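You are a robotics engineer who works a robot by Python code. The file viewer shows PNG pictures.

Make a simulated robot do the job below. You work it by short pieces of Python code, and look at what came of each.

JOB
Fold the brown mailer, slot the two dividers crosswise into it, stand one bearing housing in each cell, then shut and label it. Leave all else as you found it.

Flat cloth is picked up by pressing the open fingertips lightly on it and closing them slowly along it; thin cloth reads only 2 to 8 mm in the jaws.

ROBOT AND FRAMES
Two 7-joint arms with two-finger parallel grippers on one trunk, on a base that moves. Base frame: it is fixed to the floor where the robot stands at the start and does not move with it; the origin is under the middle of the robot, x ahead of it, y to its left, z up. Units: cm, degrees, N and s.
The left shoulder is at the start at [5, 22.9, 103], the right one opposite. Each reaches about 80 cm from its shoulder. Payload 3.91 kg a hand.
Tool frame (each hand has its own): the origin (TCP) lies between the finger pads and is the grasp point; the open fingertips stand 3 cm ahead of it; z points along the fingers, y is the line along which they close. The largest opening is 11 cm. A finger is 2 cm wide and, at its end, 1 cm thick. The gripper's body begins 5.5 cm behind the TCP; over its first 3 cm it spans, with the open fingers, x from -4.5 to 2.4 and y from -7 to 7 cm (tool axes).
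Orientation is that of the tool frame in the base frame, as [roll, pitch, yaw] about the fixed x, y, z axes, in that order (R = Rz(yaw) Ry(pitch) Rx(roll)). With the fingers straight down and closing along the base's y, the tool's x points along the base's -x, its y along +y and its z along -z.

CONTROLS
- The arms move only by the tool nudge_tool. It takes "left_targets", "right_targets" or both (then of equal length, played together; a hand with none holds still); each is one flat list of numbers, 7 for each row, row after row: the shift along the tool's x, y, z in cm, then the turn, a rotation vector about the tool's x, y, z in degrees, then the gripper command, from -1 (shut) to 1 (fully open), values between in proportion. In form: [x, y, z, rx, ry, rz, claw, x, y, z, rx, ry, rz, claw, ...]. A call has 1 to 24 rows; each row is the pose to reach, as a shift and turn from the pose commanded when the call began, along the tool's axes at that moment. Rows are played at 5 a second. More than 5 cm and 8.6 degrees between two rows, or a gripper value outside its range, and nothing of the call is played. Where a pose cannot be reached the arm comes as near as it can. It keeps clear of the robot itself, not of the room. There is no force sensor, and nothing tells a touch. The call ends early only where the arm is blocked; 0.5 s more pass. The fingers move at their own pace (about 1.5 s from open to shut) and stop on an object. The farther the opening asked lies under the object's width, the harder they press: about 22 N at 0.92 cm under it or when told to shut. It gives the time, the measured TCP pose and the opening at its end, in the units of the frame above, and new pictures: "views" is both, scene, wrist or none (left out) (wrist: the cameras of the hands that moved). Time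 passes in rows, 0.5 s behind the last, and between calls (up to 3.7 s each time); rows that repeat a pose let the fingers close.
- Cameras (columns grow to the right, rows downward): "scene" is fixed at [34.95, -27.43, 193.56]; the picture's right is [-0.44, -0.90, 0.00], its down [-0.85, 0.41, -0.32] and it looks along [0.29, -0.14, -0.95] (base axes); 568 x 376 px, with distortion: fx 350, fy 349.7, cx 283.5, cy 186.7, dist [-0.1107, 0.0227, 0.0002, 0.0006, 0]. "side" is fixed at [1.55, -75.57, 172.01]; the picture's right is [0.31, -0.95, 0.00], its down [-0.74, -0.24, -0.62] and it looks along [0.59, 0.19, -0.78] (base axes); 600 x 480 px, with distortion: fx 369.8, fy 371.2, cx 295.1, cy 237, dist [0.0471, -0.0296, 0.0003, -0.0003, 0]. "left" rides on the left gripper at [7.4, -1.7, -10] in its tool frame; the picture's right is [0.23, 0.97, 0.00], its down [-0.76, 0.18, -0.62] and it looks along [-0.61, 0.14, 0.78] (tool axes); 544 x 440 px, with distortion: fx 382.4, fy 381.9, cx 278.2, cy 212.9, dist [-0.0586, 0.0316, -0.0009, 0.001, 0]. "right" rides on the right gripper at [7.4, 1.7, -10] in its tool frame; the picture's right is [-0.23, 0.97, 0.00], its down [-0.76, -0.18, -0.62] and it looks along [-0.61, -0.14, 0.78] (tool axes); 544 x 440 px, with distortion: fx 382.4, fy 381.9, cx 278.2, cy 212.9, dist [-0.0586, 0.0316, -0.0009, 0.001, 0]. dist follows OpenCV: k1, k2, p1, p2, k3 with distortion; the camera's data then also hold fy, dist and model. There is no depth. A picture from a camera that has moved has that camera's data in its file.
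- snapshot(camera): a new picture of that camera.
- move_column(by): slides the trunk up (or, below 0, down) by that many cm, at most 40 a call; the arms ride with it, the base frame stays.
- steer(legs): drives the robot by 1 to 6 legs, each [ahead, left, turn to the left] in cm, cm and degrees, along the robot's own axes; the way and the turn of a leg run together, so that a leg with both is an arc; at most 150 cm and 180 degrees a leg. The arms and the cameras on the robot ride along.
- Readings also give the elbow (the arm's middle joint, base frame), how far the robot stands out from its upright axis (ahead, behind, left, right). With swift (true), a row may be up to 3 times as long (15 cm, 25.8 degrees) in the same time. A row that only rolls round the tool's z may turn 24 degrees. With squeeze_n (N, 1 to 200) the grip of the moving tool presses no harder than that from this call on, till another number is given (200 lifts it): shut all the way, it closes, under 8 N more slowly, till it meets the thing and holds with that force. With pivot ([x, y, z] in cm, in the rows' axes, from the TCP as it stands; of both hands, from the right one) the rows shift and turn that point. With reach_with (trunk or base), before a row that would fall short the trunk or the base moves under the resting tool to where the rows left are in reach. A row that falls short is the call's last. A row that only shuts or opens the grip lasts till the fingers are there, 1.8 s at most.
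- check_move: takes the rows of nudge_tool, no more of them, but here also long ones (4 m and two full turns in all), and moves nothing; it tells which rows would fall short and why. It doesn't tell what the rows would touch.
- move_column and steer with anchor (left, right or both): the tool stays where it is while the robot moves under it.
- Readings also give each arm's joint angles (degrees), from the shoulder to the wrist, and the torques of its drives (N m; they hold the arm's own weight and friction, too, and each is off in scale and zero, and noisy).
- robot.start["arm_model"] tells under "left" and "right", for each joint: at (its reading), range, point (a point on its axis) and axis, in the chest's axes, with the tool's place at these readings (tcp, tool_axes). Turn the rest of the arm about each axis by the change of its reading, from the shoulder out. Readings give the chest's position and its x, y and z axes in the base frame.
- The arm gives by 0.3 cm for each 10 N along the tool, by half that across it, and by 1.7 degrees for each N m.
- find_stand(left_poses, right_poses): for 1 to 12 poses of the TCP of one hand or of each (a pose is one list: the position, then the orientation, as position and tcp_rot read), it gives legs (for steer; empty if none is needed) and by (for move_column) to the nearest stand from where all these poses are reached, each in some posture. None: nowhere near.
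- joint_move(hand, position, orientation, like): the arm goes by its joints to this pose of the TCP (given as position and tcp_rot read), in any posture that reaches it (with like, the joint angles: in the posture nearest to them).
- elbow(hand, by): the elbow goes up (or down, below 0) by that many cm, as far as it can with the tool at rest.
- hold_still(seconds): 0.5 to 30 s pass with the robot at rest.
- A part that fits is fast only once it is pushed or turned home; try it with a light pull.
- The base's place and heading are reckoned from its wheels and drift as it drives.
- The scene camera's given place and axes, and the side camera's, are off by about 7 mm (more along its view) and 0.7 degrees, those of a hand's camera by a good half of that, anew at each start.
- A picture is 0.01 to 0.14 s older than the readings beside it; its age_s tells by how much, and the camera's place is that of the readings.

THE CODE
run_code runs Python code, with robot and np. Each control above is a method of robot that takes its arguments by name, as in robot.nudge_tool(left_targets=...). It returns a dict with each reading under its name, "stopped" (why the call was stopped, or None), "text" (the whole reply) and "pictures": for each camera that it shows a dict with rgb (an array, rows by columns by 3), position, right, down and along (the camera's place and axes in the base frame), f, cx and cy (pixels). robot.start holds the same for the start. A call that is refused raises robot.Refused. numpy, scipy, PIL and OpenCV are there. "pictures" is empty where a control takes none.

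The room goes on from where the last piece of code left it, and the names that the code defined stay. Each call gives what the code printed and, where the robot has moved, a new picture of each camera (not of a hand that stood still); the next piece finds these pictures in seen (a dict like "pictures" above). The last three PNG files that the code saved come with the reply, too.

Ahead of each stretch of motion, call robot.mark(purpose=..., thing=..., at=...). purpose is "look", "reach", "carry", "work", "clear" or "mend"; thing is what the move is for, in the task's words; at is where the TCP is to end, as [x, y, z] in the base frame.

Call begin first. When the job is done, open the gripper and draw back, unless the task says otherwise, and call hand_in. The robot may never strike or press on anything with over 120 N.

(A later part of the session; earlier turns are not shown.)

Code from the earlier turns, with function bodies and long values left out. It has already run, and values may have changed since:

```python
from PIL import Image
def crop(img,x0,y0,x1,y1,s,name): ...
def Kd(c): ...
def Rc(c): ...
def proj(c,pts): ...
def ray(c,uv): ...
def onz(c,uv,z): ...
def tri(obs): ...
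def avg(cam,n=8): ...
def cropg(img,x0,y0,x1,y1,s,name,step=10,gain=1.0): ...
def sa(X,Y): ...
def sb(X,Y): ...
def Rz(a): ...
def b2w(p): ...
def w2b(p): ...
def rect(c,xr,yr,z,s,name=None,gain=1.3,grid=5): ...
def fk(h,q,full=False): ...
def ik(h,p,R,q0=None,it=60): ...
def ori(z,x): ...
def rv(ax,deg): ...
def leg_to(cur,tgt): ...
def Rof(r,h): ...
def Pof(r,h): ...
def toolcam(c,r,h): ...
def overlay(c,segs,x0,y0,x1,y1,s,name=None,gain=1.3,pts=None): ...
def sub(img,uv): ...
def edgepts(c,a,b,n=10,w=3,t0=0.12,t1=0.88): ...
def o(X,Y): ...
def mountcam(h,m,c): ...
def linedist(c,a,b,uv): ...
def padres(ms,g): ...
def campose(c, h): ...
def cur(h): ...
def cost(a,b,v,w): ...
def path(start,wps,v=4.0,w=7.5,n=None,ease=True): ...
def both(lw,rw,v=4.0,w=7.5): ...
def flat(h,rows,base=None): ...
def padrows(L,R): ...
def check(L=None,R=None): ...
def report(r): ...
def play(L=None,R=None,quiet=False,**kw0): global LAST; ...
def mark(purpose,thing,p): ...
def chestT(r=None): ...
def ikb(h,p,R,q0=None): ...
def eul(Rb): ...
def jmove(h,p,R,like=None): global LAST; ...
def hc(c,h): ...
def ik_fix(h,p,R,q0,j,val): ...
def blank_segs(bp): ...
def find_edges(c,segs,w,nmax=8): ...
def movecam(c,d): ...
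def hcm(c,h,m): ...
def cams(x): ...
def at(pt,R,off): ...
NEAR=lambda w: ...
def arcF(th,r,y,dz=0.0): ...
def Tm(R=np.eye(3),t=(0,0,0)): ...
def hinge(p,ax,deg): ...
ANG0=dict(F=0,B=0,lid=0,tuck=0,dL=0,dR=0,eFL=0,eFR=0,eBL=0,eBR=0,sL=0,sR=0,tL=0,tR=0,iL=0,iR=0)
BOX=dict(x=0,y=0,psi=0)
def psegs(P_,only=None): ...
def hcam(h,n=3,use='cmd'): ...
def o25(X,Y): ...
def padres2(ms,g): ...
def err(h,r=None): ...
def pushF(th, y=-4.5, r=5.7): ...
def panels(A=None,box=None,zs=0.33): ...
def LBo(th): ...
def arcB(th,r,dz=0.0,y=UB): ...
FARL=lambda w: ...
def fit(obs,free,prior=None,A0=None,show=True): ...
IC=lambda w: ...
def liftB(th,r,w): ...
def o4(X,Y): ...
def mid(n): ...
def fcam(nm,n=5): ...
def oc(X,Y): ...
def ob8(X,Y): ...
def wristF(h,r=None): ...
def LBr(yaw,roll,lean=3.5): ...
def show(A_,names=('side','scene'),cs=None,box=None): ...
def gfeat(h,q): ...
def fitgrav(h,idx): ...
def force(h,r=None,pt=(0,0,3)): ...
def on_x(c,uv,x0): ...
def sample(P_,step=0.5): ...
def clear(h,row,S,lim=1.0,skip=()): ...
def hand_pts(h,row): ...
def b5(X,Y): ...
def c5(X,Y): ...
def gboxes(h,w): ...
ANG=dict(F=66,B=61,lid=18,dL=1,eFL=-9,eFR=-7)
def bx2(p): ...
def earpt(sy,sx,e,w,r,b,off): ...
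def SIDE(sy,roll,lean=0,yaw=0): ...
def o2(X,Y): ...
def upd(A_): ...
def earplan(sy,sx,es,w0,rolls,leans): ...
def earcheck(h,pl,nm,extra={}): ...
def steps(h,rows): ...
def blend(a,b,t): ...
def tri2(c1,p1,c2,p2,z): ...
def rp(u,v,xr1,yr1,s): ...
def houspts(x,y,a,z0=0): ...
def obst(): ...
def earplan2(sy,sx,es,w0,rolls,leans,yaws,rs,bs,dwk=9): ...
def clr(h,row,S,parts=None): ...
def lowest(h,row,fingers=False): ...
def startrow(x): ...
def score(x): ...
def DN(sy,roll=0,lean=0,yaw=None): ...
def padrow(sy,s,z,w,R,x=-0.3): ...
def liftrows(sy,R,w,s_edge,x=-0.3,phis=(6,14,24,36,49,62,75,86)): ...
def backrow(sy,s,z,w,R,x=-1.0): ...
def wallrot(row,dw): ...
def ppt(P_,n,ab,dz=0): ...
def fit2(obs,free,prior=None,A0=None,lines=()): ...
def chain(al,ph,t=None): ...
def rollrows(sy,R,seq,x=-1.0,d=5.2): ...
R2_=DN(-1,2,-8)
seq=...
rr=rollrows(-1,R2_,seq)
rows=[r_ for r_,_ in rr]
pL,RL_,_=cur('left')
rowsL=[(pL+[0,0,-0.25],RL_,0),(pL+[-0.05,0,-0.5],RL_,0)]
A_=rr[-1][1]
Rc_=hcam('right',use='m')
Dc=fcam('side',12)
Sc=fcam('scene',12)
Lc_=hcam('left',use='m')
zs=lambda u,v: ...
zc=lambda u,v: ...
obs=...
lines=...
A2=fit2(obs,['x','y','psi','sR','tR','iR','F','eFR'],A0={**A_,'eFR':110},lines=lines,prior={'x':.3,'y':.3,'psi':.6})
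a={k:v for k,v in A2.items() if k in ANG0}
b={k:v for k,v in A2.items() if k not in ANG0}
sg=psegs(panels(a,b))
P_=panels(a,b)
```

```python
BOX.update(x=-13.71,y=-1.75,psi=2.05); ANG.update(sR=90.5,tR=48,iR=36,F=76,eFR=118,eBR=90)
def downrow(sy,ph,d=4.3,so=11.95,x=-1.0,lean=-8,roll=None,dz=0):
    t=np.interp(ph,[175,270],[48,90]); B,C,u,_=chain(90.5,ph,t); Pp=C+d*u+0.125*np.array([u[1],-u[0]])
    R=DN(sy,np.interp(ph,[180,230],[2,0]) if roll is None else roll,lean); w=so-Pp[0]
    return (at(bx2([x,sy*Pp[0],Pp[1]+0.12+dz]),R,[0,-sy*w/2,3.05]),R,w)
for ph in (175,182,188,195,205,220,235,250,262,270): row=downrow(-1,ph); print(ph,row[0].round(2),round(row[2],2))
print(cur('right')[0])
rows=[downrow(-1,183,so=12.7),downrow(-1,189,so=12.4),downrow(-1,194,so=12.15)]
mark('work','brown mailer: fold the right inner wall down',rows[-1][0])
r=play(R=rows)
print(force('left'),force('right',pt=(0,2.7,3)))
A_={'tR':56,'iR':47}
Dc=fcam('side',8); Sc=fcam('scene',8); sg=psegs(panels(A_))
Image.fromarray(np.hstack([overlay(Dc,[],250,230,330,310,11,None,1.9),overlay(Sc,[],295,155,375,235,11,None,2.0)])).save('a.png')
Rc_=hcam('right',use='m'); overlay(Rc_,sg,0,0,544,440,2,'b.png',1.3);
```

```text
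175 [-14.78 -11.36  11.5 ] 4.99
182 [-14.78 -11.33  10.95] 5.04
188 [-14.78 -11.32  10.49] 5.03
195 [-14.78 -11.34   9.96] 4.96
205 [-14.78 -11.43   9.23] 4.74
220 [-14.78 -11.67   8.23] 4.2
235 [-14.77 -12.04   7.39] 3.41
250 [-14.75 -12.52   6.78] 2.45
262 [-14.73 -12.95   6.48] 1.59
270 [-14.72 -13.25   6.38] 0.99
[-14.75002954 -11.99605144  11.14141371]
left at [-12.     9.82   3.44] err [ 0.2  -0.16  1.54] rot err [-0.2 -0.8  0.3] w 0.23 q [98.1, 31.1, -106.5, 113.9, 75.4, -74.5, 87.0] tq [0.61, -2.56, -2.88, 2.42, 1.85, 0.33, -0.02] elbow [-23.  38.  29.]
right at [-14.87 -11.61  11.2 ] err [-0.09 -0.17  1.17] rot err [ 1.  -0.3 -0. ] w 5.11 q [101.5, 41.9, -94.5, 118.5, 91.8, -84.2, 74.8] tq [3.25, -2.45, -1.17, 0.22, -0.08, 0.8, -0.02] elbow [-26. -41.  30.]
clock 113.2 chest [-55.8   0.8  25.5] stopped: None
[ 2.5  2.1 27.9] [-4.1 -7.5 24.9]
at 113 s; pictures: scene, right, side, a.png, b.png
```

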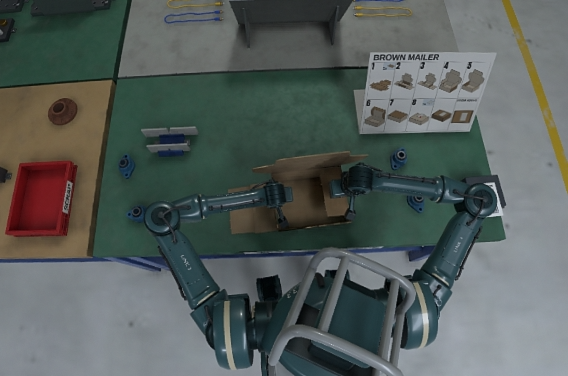

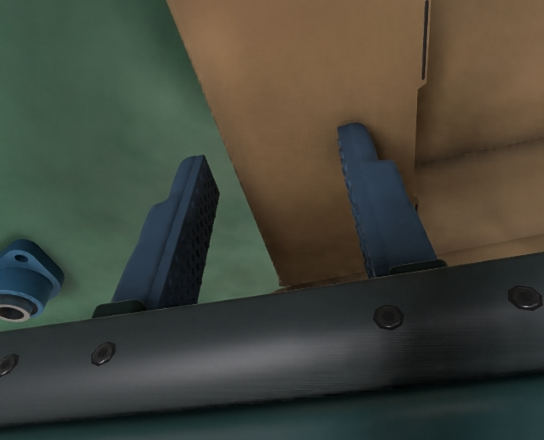

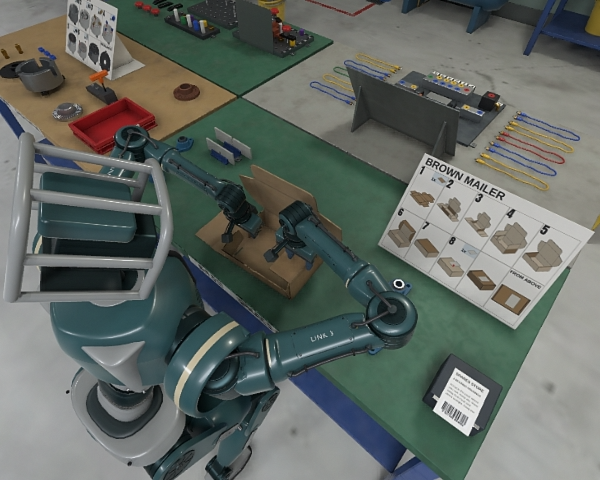

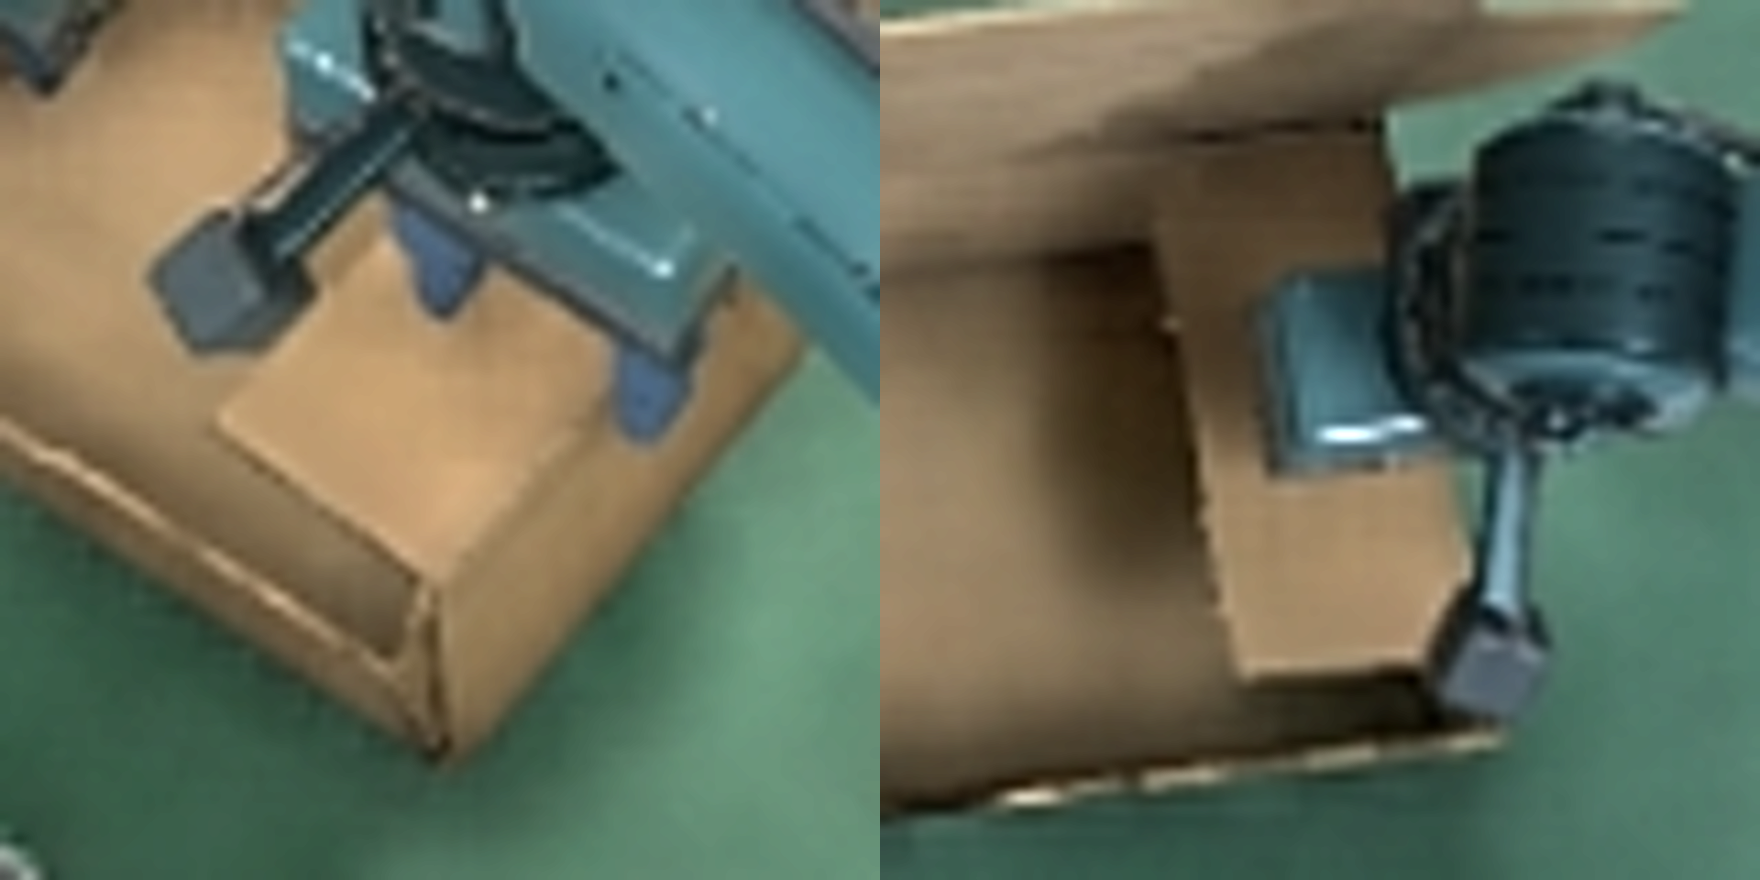

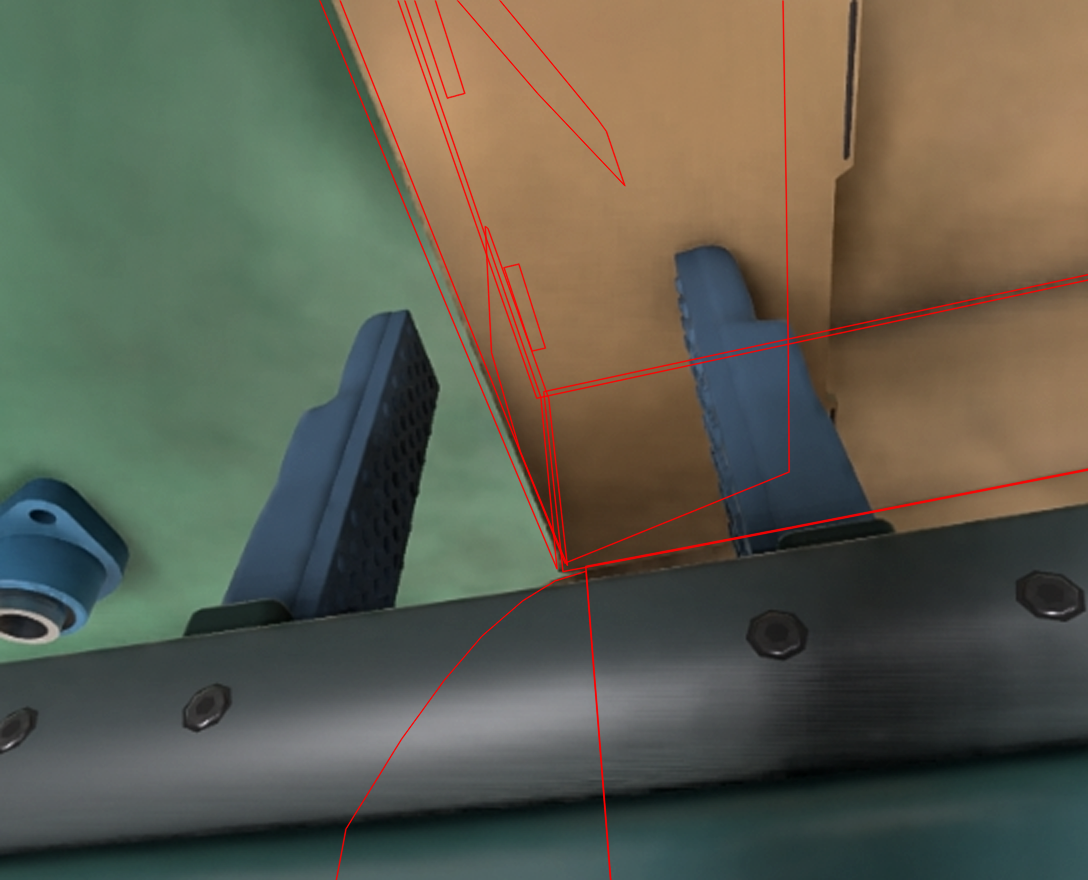

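```python
ANG.update(sR=90.5,tR=49,iR=38,F=76.5,eFL=84)
def eartop(sy,sx,e,w,b=5.2): return earpt(sy,sx,e,w,7.0-0.35*b/5.55,b,0)
def bothears(wF,wB,eF,eB,dz=0,roll=9,b=5.2,s=None):
    pf,pb=eartop(1,-1,eF,wF,b),eartop(1,1,eB,wB,b); c=(pf+pb)/2; d=pb-pf
    R=SIDE(1,roll,0,BOX['psi']); w=float(np.hypot(d[0],d[1]))
    if s is not None: loc=Rz(BOX['psi']).T@(c-[BOX['x'],BOX['y'],0]); c=bx2([loc[0],s,loc[2]])
    return (at(c+[0,0,dz],R,[0,0,3.05]),R,w)
above=bothears(76.5,78,84,77,dz=1.3); print(above[0],above[2])
pL,RL_,_=cur('left'); zax=RL_[:,2]
lw=[(pL+[0.2,0,2.0],RL_,2.6),(pL+[0.2,0.3,1.6]-6.0*zax+[0.6,0,0],RL_,3),(bx2([0.3,12.3,12.6]),blend(RL_,above[1],.3),4),(above[0]+[0,0,0.8],blend(RL_,above[1],.75),above[2]),above]
rowsL=[(pL+[0.1,0,0.9],RL_,2.6),(pL+[0.2,0,1.7],RL_,2.6)]; rowsL+=path(rowsL[-1],lw[1:],v=3.0,w=8.2)
pR,RR_,wR=cur('right'); rowsR=[(pR+[0,0,0.35],RR_,wR),(pR+[0,0,0.7],RR_,wR)]
S={**sample(panels({'B':79,'eBL':79})),'R':hand_pts('right',cur('right'))}; q=None
for row in rowsL:
    q,er,_,el,mg=ikb('left',row[0],row[1],q); print(row[0].round(1),round(row[2],1),round(mg),clear('left',row,S,1.5,skip=('base','sL')))
fin=bothears(86.5,86.5,86,84); S=sample(panels({'B':86.5,'F':86.5,'eBL':84,'eFL':86})); print(fin[0],fin[2],clear('left',fin,S,2))
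check(L=rowsL,R=rowsR)
```

```text
[-14.21613603  11.02384194  12.14979476] 9.780204678359022
[-12.1  10.    2.8] 2.6 31 cam/F:1.1 rail/eFL:0.3 cam/eFL:1.3 f+/eBL:0.1 rail/eBL:1.3 motor/eBL:1.3
[-12.   10.    3.6] 2.6 31 rail/eFL:1.0 f+/eBL:0.1
[-12.2  10.    5.1] 2.7 30 f+/eBL:0.2
[-12.7  10.2   8. ] 2.9 29 f+/eBL:0.5
[-13.1  10.3  10.1] 3.2 28 f+/eBL:0.7
[-13.5  10.4  11.4] 3.5 27 
[-13.7  10.5  12.3] 3.8 27 
[-13.9  10.6  12.6] 4.3 27 
[-14.   10.7  12.8] 5.4 27 
[-14.1  10.8  12.8] 6.6 28 
[-14.2  10.9  12.9] 7.8 29 
[-14.2  11.   12.9] 8.9 30 
[-14.2  11.   12.9] 9.8 31 
[-14.2  11.   12.7] 9.8 32 
[-14.2  11.   12.4] 9.8 31 f-/eFL:1.4 rail/dL:1.5
[-14.2  11.   12.1] 9.8 31 f-/eFL:1.3 f+/eBL:1.4
[-14.14497233  10.62262488  10.18827299] 7.277361547766265 rail/lid:0.2 housing/lid:0.2 wrist/lid:1.0 housing/tuck:1.3 wrist/tuck:0.5 f-/eFL:0.0 f+/eBL:-0.0 f+/dL:1.7 rail/dL:-0.6 housing/dL:-0.8 wrist/dL:1.3
16 rows: every row is in reach
at 113 s; pictures: scene, side
```

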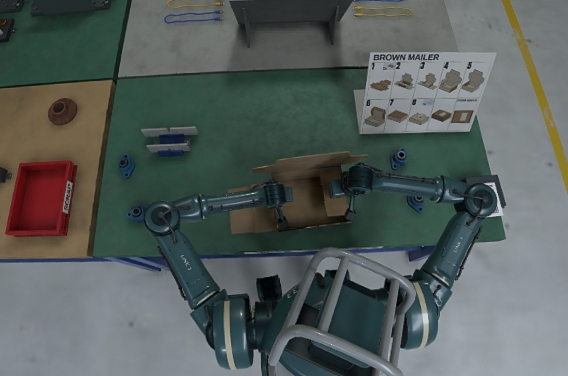

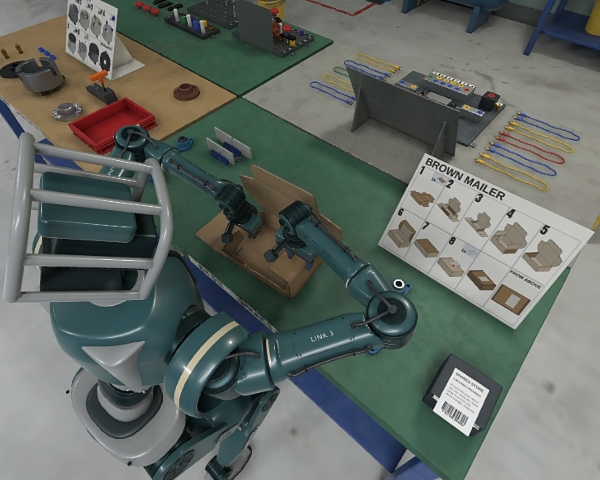

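```python
lw=[(pL+[0.2,0.4,1.6]-6.0*zax+[0.6,0,0],RL_,3.8),(bx2([0.3,12.3,12.6]),blend(RL_,above[1],.3),4.6),(above[0]+[0,0,0.8],blend(RL_,above[1],.75),above[2]),above]
rowsL=[(pL+[0.1,0,0.9],RL_,3.8),(pL+[0.2,0.1,1.7],RL_,3.8)]; rowsL+=path(rowsL[-1],lw,v=3.0,w=8.2)
mark('mend','brown mailer: front wall leans and its ear blocks the inner wall; go to press both left ears',rowsL[-1][0])
r=play(L=rowsL,R=rowsR)
print(force('left'),force('right',pt=(0,2.7,3)))
A_={'B':79,'eBL':77}
Dc=fcam('side',8); Sc=fcam('scene',8); show(A_)
Lc_=hcam('left',use='m'); overlay(Lc_,psegs(panels(A_)),0,0,544,440,2,'a.png',1.5);
```

```text
left at [-14.19  10.98  12.29] err [ 0.03 -0.05  0.14] rot err [-0.2 -0.1 -0.2] w 9.78 q [101.5, 39.0, -93.4, 110.9, 102.2, -81.5, -16.9] tq [11.86, -1.03, 6.62, -1.29, -0.04, 0.2, 0.02] elbow [-26.  42.  31.]
right at [-14.77 -11.36  10.97] err [0.01 0.08 0.24] rot err [ 0.4  0.1 -0. ] w 5.18 q [101.6, 41.4, -94.6, 118.4, 92.0, -84.8, 75.1] tq [9.32, -1.07, 3.43, -1.17, -0.41, 0.32, 0.04] elbow [-26. -41.  30.]
clock 116.8 chest [-55.4   1.   25.5] stopped: None
[-0.4  0.1 -1.3] [-2.7 -2.   7.3]
at 117 s; pictures: scene, left, side, b.png, c.png, a.png
```

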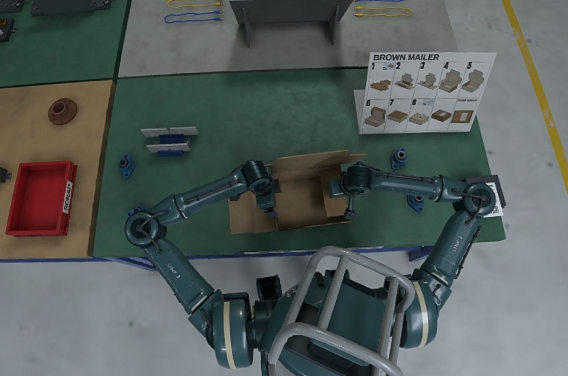

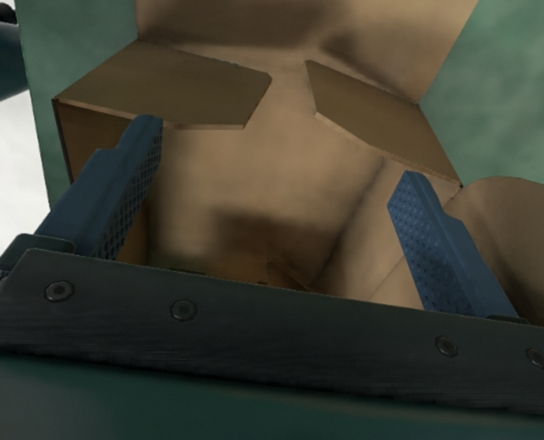

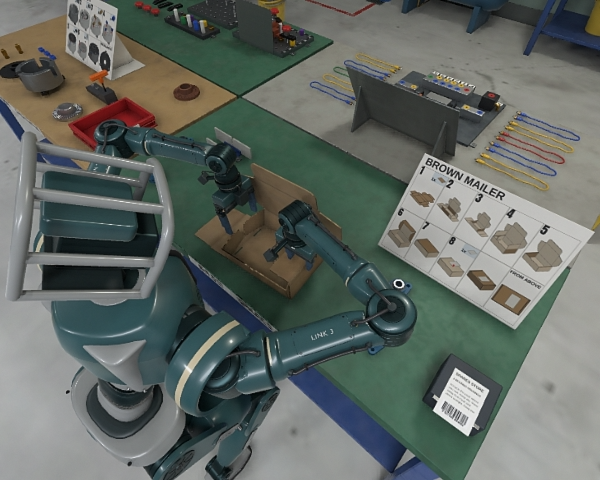

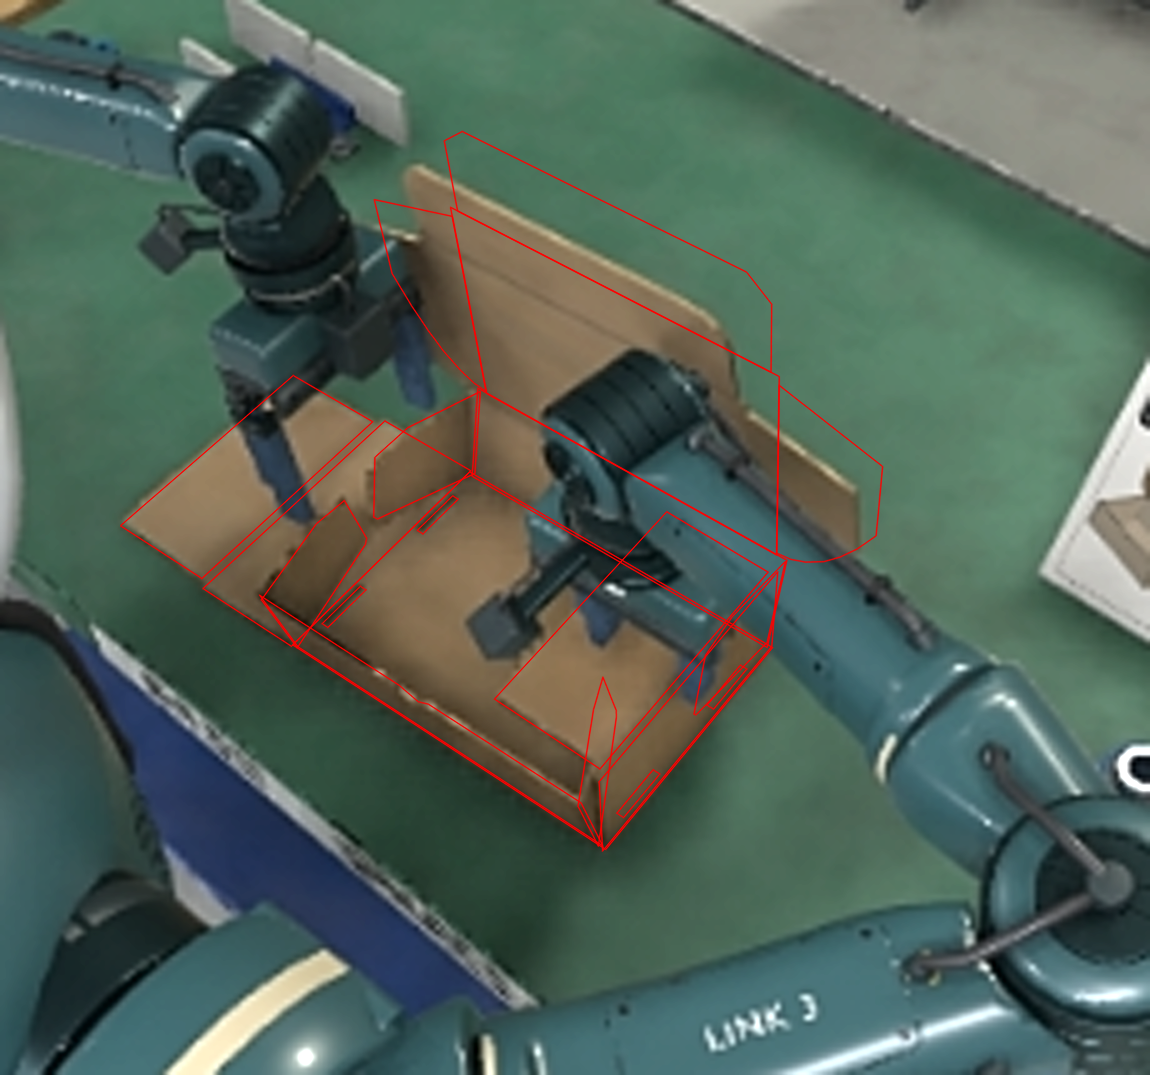

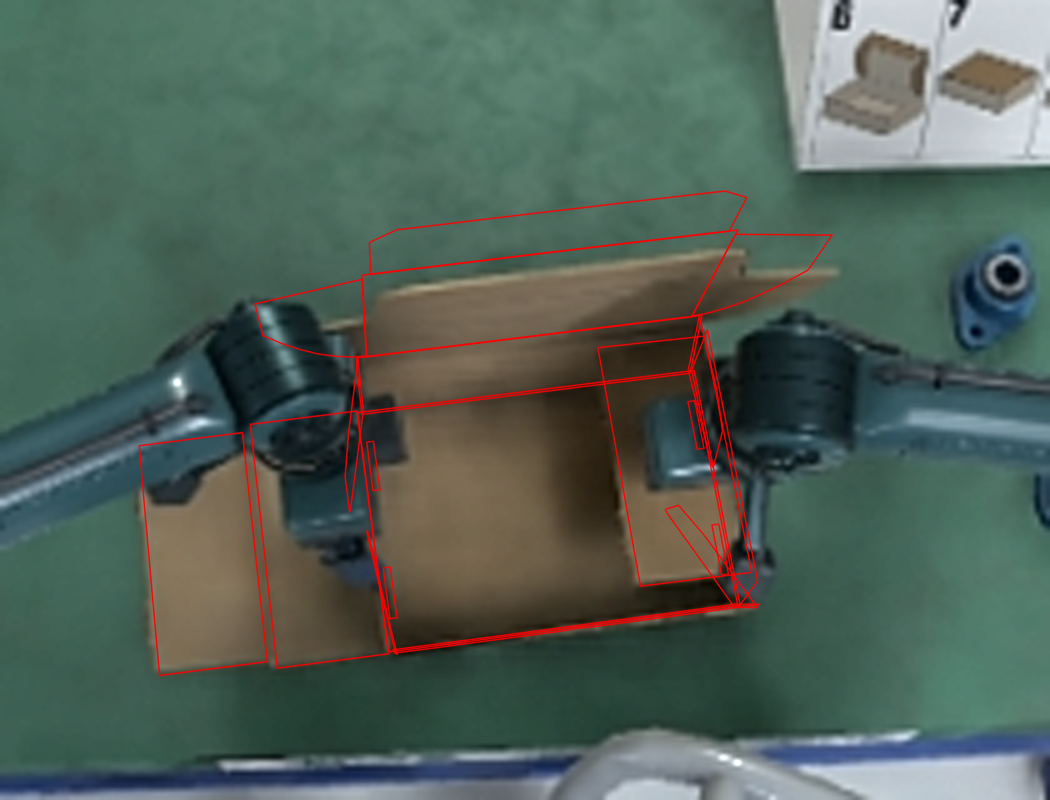

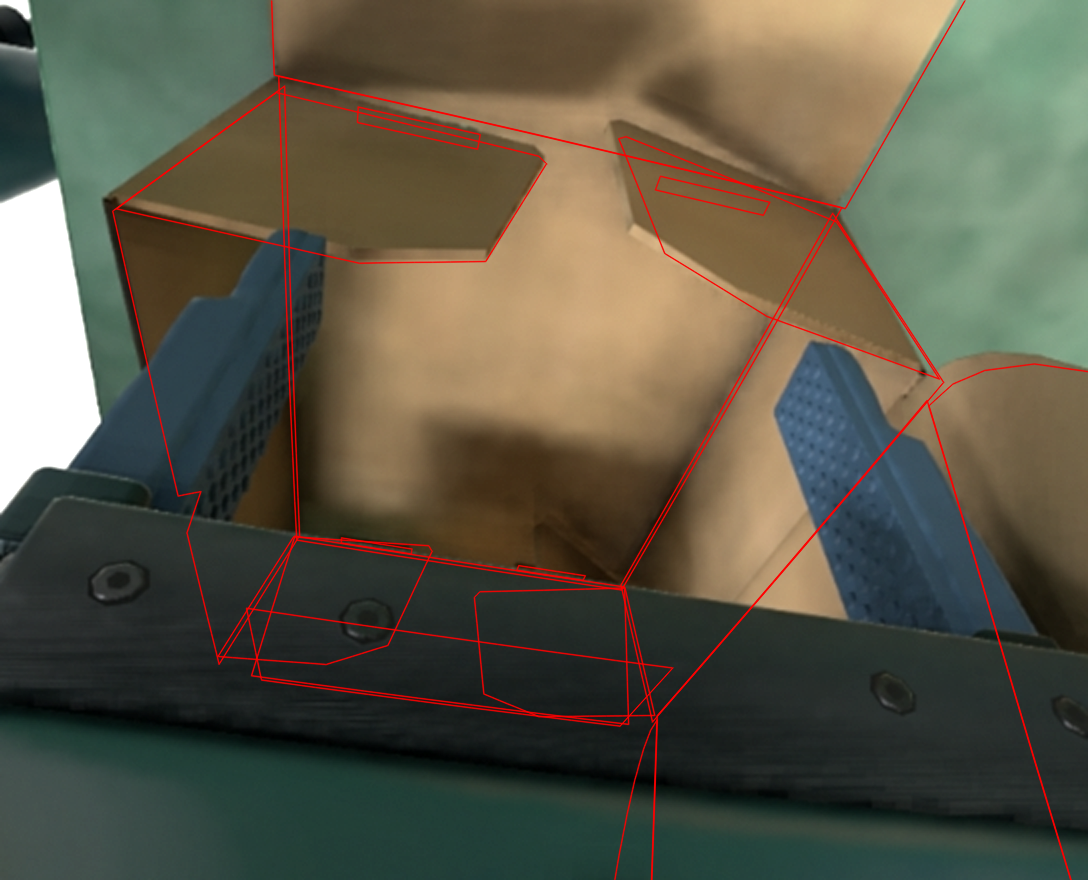

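```python
Lc_=hcam('left',8,use='m')
obs=[(Lc_,'eBL',(13.85,19.4,-0.25),o2(629,230)),(Lc_,'eBL',(8.95,19.4,-0.25),o2(610,122)),(Lc_,'eFL',(-13.85,19.4,-0.25),o2(484,249)),(Lc_,'eFL',(-8.95,19.4,-0.25),o2(544,154)),
     (Lc_,'eFL',(-15.05,17,-0.25),o2(355,249)),(Lc_,'F',(-15.65,11.45,-0.25),o2(104,199)),(Lc_,'sL',(-8.52,11.75),o2(274,76)),(Lc_,'sL',(8.52,11.75),o2(840,205)),
     (Dc,'dR',(28.9,-17),b5(857,488)),(Sc,'dR',(28.9,-17),c5(838,272)),(Dc,'tuck',(38.4,8.8),b5(415,166))]
A2=fit2(obs,['x','y','psi','F','B','eFL','eBL','lid'],A0={'B':84,'eBL':77},prior={'x':.3,'y':.3,'psi':.5})
a={k:v for k,v in A2.items() if k in ANG0}; b={k:v for k,v in A2.items() if k not in ANG0}
sg=psegs(panels(a,b))
i1=overlay(Lc_,[],140,190,340,310,6,None,2.8); i2=overlay(Lc_,sg,140,190,340,310,6,None,2.8)
Image.fromarray(np.vstack([i1,i2])).save('a.png')
```

```text
{'x': -13.77, 'y': -1.68, 'psi': 2.04, 'F': 76.42, 'B': 85.11, 'eFL': 84.11, 'eBL': 79.61, 'lid': 16.03} res [0.8 0.9 0.2 1.3 0.8 3.6 2.1 2.6 1.4 0.4 1.3] []
at 117 s; pictures: a.png
```

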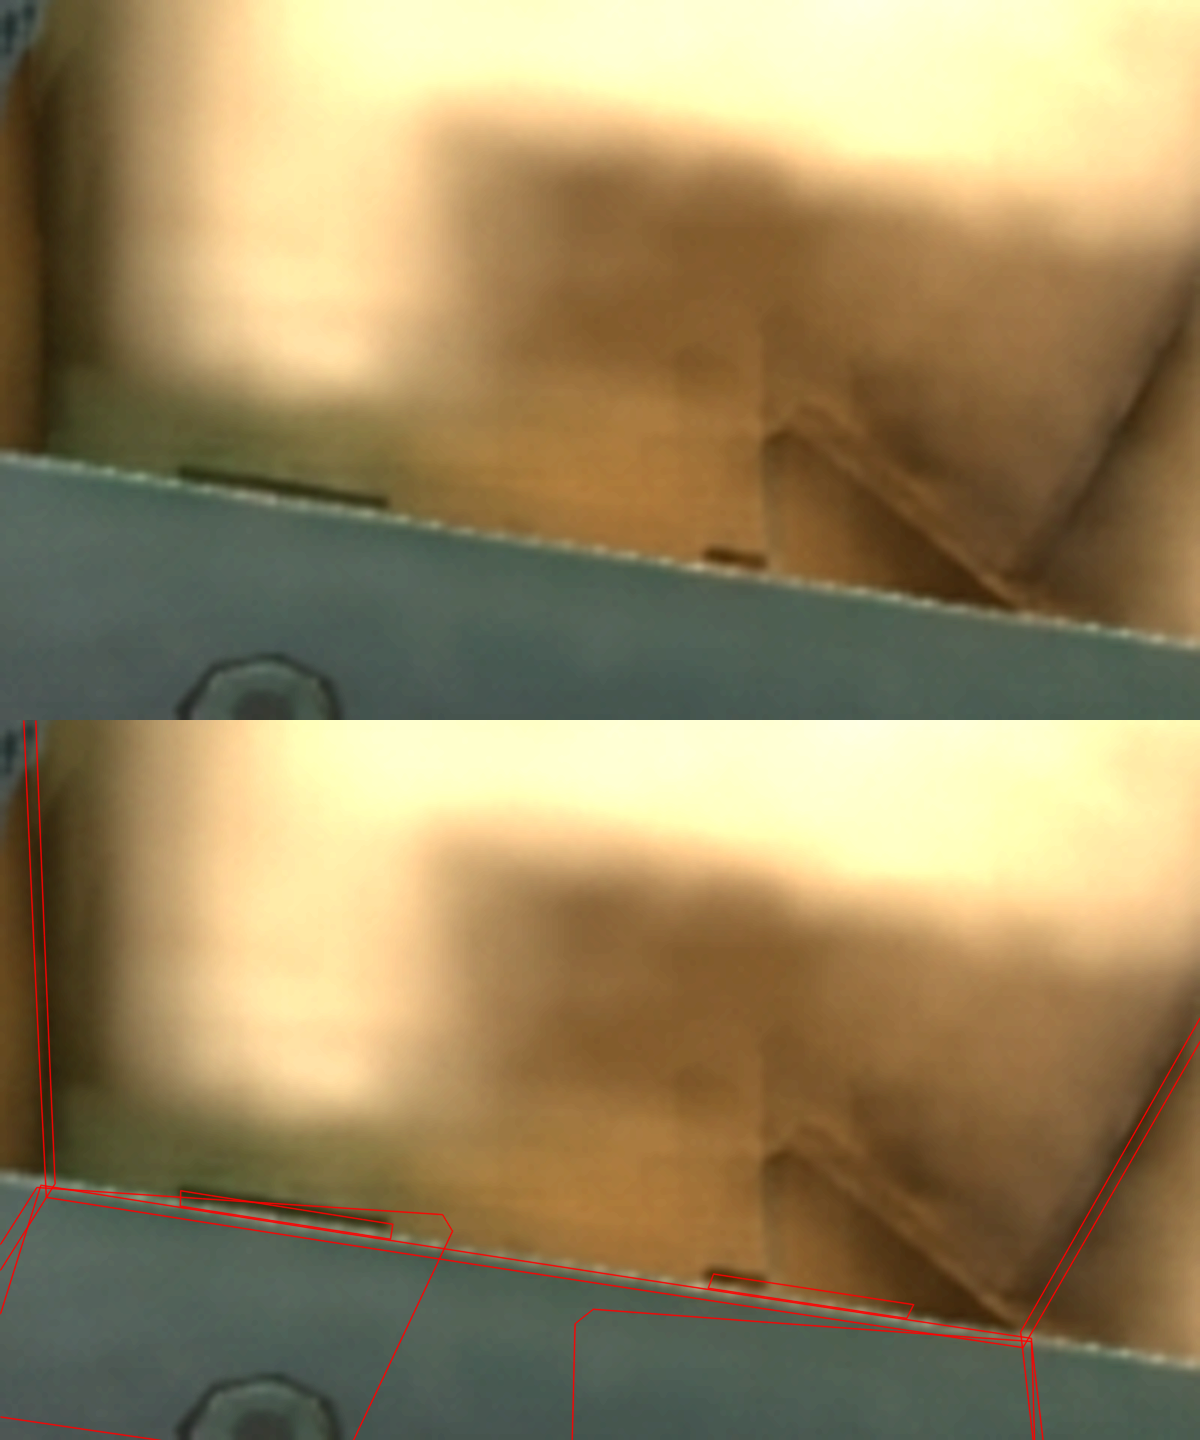

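```python
upd(A2)
z6=lambda u,v:(140+(u+.5)/6-.5,190+(v+.5)/6-.5)
A3=fit2([(Lc_,'eBR',(8.95,-19.4,-0.12),z6(765,440)),(Lc_,'eBR',(8.65,-19.1,-0.12),z6(797,420))],['eBR'],A0={'eBR':135})
i1=overlay(Lc_,[],140,190,340,310,6,None,2.2)
out=[i1]
for eF in (120,):
    sg=psegs({k:v for k,v in panels({**A3,'eFR':eF}).items() if k in('eBR','eFR','base')}); out.append(overlay(Lc_,sg,140,190,340,310,6,None,2.2))
Image.fromarray(np.vstack(out)).save('a.png')
print(panels(A3)['eBR'].round(2))
Rc_=hcam('right',8,use='m'); sg=psegs(panels(A3))
Image.fromarray(np.hstack([overlay(Rc_,[],240,200,440,310,4,None,2.2),overlay(Rc_,sg,240,200,440,310,4,None,2.2)])).save('b.png')
```

```text
{'eBR': 134.16} res [2.  2.2] []
[[ -4.86 -12.73   0.44]
 [-10.51  -7.6    0.91]
 [-10.71  -7.39   1.23]
 [-10.29  -7.38   6.11]
 [ -8.42  -8.98   7.16]
 [ -4.28 -12.71   7.17]]
at 117 s; pictures: a.png, b.png
```

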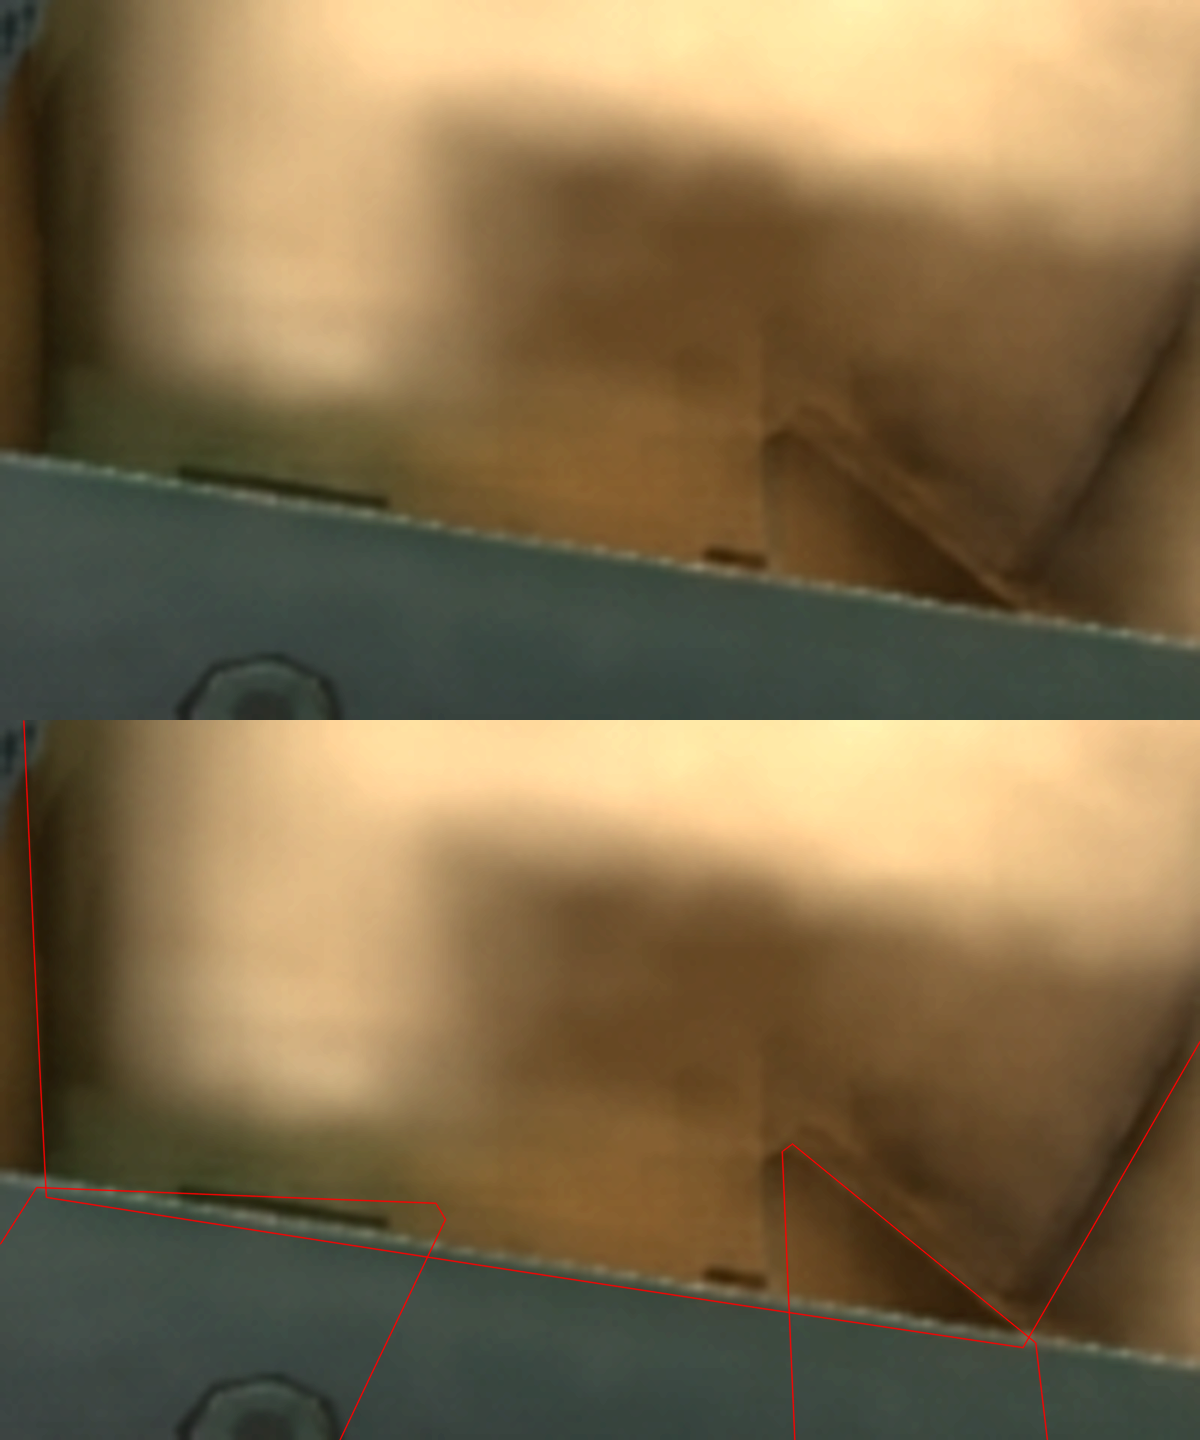

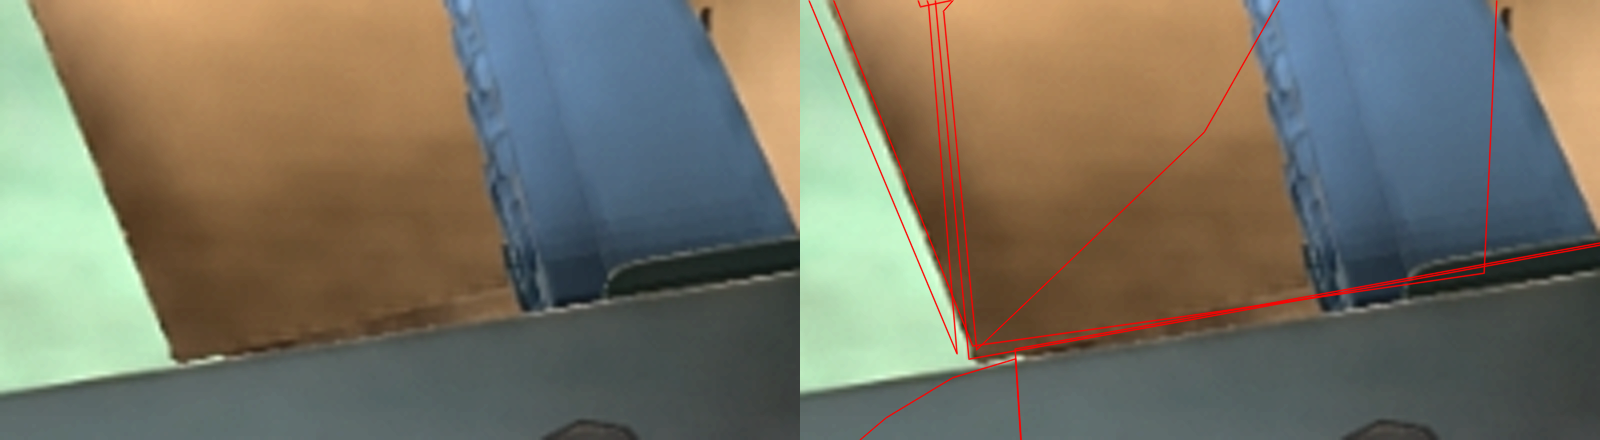

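```python
def bothrow(xf,xb,z,s=12.2,roll=9,lean=0):
    R=SIDE(1,roll,lean,BOX['psi']); return (at(bx2([(xf+xb)/2,s,z]),R,[0,0,3.05]),R,xb-xf)
rowsL=[bothrow(-5.1,4.3,8.4),bothrow(-5.0,4.1,7.85),bothrow(-4.5,3.8,7.5),bothrow(-4.05,3.6,7.2),bothrow(-3.7,3.45,6.95),bothrow(-3.7,3.45,6.9)]
print([ (r_[0].round(2),round(r_[2],2)) for r_ in rowsL])
pR,RR_,wR=cur('right'); Yb=Rz(BOX['psi'])@np.array([0,1.,0])
rowsR=[(pR,RR_,wR)]*3+[(pR-t*Yb,RR_,wR) for t in (0.25,0.5,0.65)]
mark('work','brown mailer: press both left ears down so front and back wall stand upright',rowsL[-1][0])
r=play(L=rowsL,R=rowsR)
print(force('left'),force('right',pt=(0,2.7,3)))
A_={'B':87,'F':87,'sR':89,'tR':15,'iR':82,'eBR':90,'eFR':90}
Dc=fcam('side',8); Sc=fcam('scene',8); show(A_,names=('side',))
Lc_=hcam('left',use='m'); overlay(Lc_,psegs(panels(A_)),0,0,544,440,2,'a.png',1.7)
Rc_=hcam('right',use='m'); overlay(Rc_,psegs(panels(A_)),0,0,544,440,2,'c.png',1.5);
```

```text
[(array([-14.62,  10.97,  11.41]), 9.4), (array([-14.67,  10.97,  10.86]), 9.1), (array([-14.57,  10.98,  10.51]), 8.3), (array([-14.45,  10.98,  10.21]), 7.65), (array([-14.35,  10.98,   9.96]), 7.15), (array([-14.35,  10.98,   9.91]), 7.15)]
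left at [-14.37  10.86  10.43] err [-0.02 -0.13  0.52] rot err [-0.1 -0.2 -0.1] w 7.04 q [99.6, 38.9, -94.4, 111.8, 99.8, -79.9, -16.1] tq [8.39, -1.34, 3.01, -1.47, -0.35, 0.27, 0.0] elbow [-26.  41.  29.]
right at [-14.81 -11.98  10.88] err [-0.05  0.1   0.15] rot err [ 0.3 -0.1 -0.1] w 5.23 q [101.4, 42.4, -94.9, 118.8, 91.5, -84.7, 74.6] tq [9.72, 0.48, 4.36, -1.08, 0.09, -0.14, -0.08] elbow [-26. -41.  30.]
clock 118.3 chest [-55.5   1.   25.5] stopped: None
[-2.1  1.8 10.9] [0.7 0.5 2.1]
at 118 s; pictures: scene, right, left, side, b.png, a.png, c.png
```

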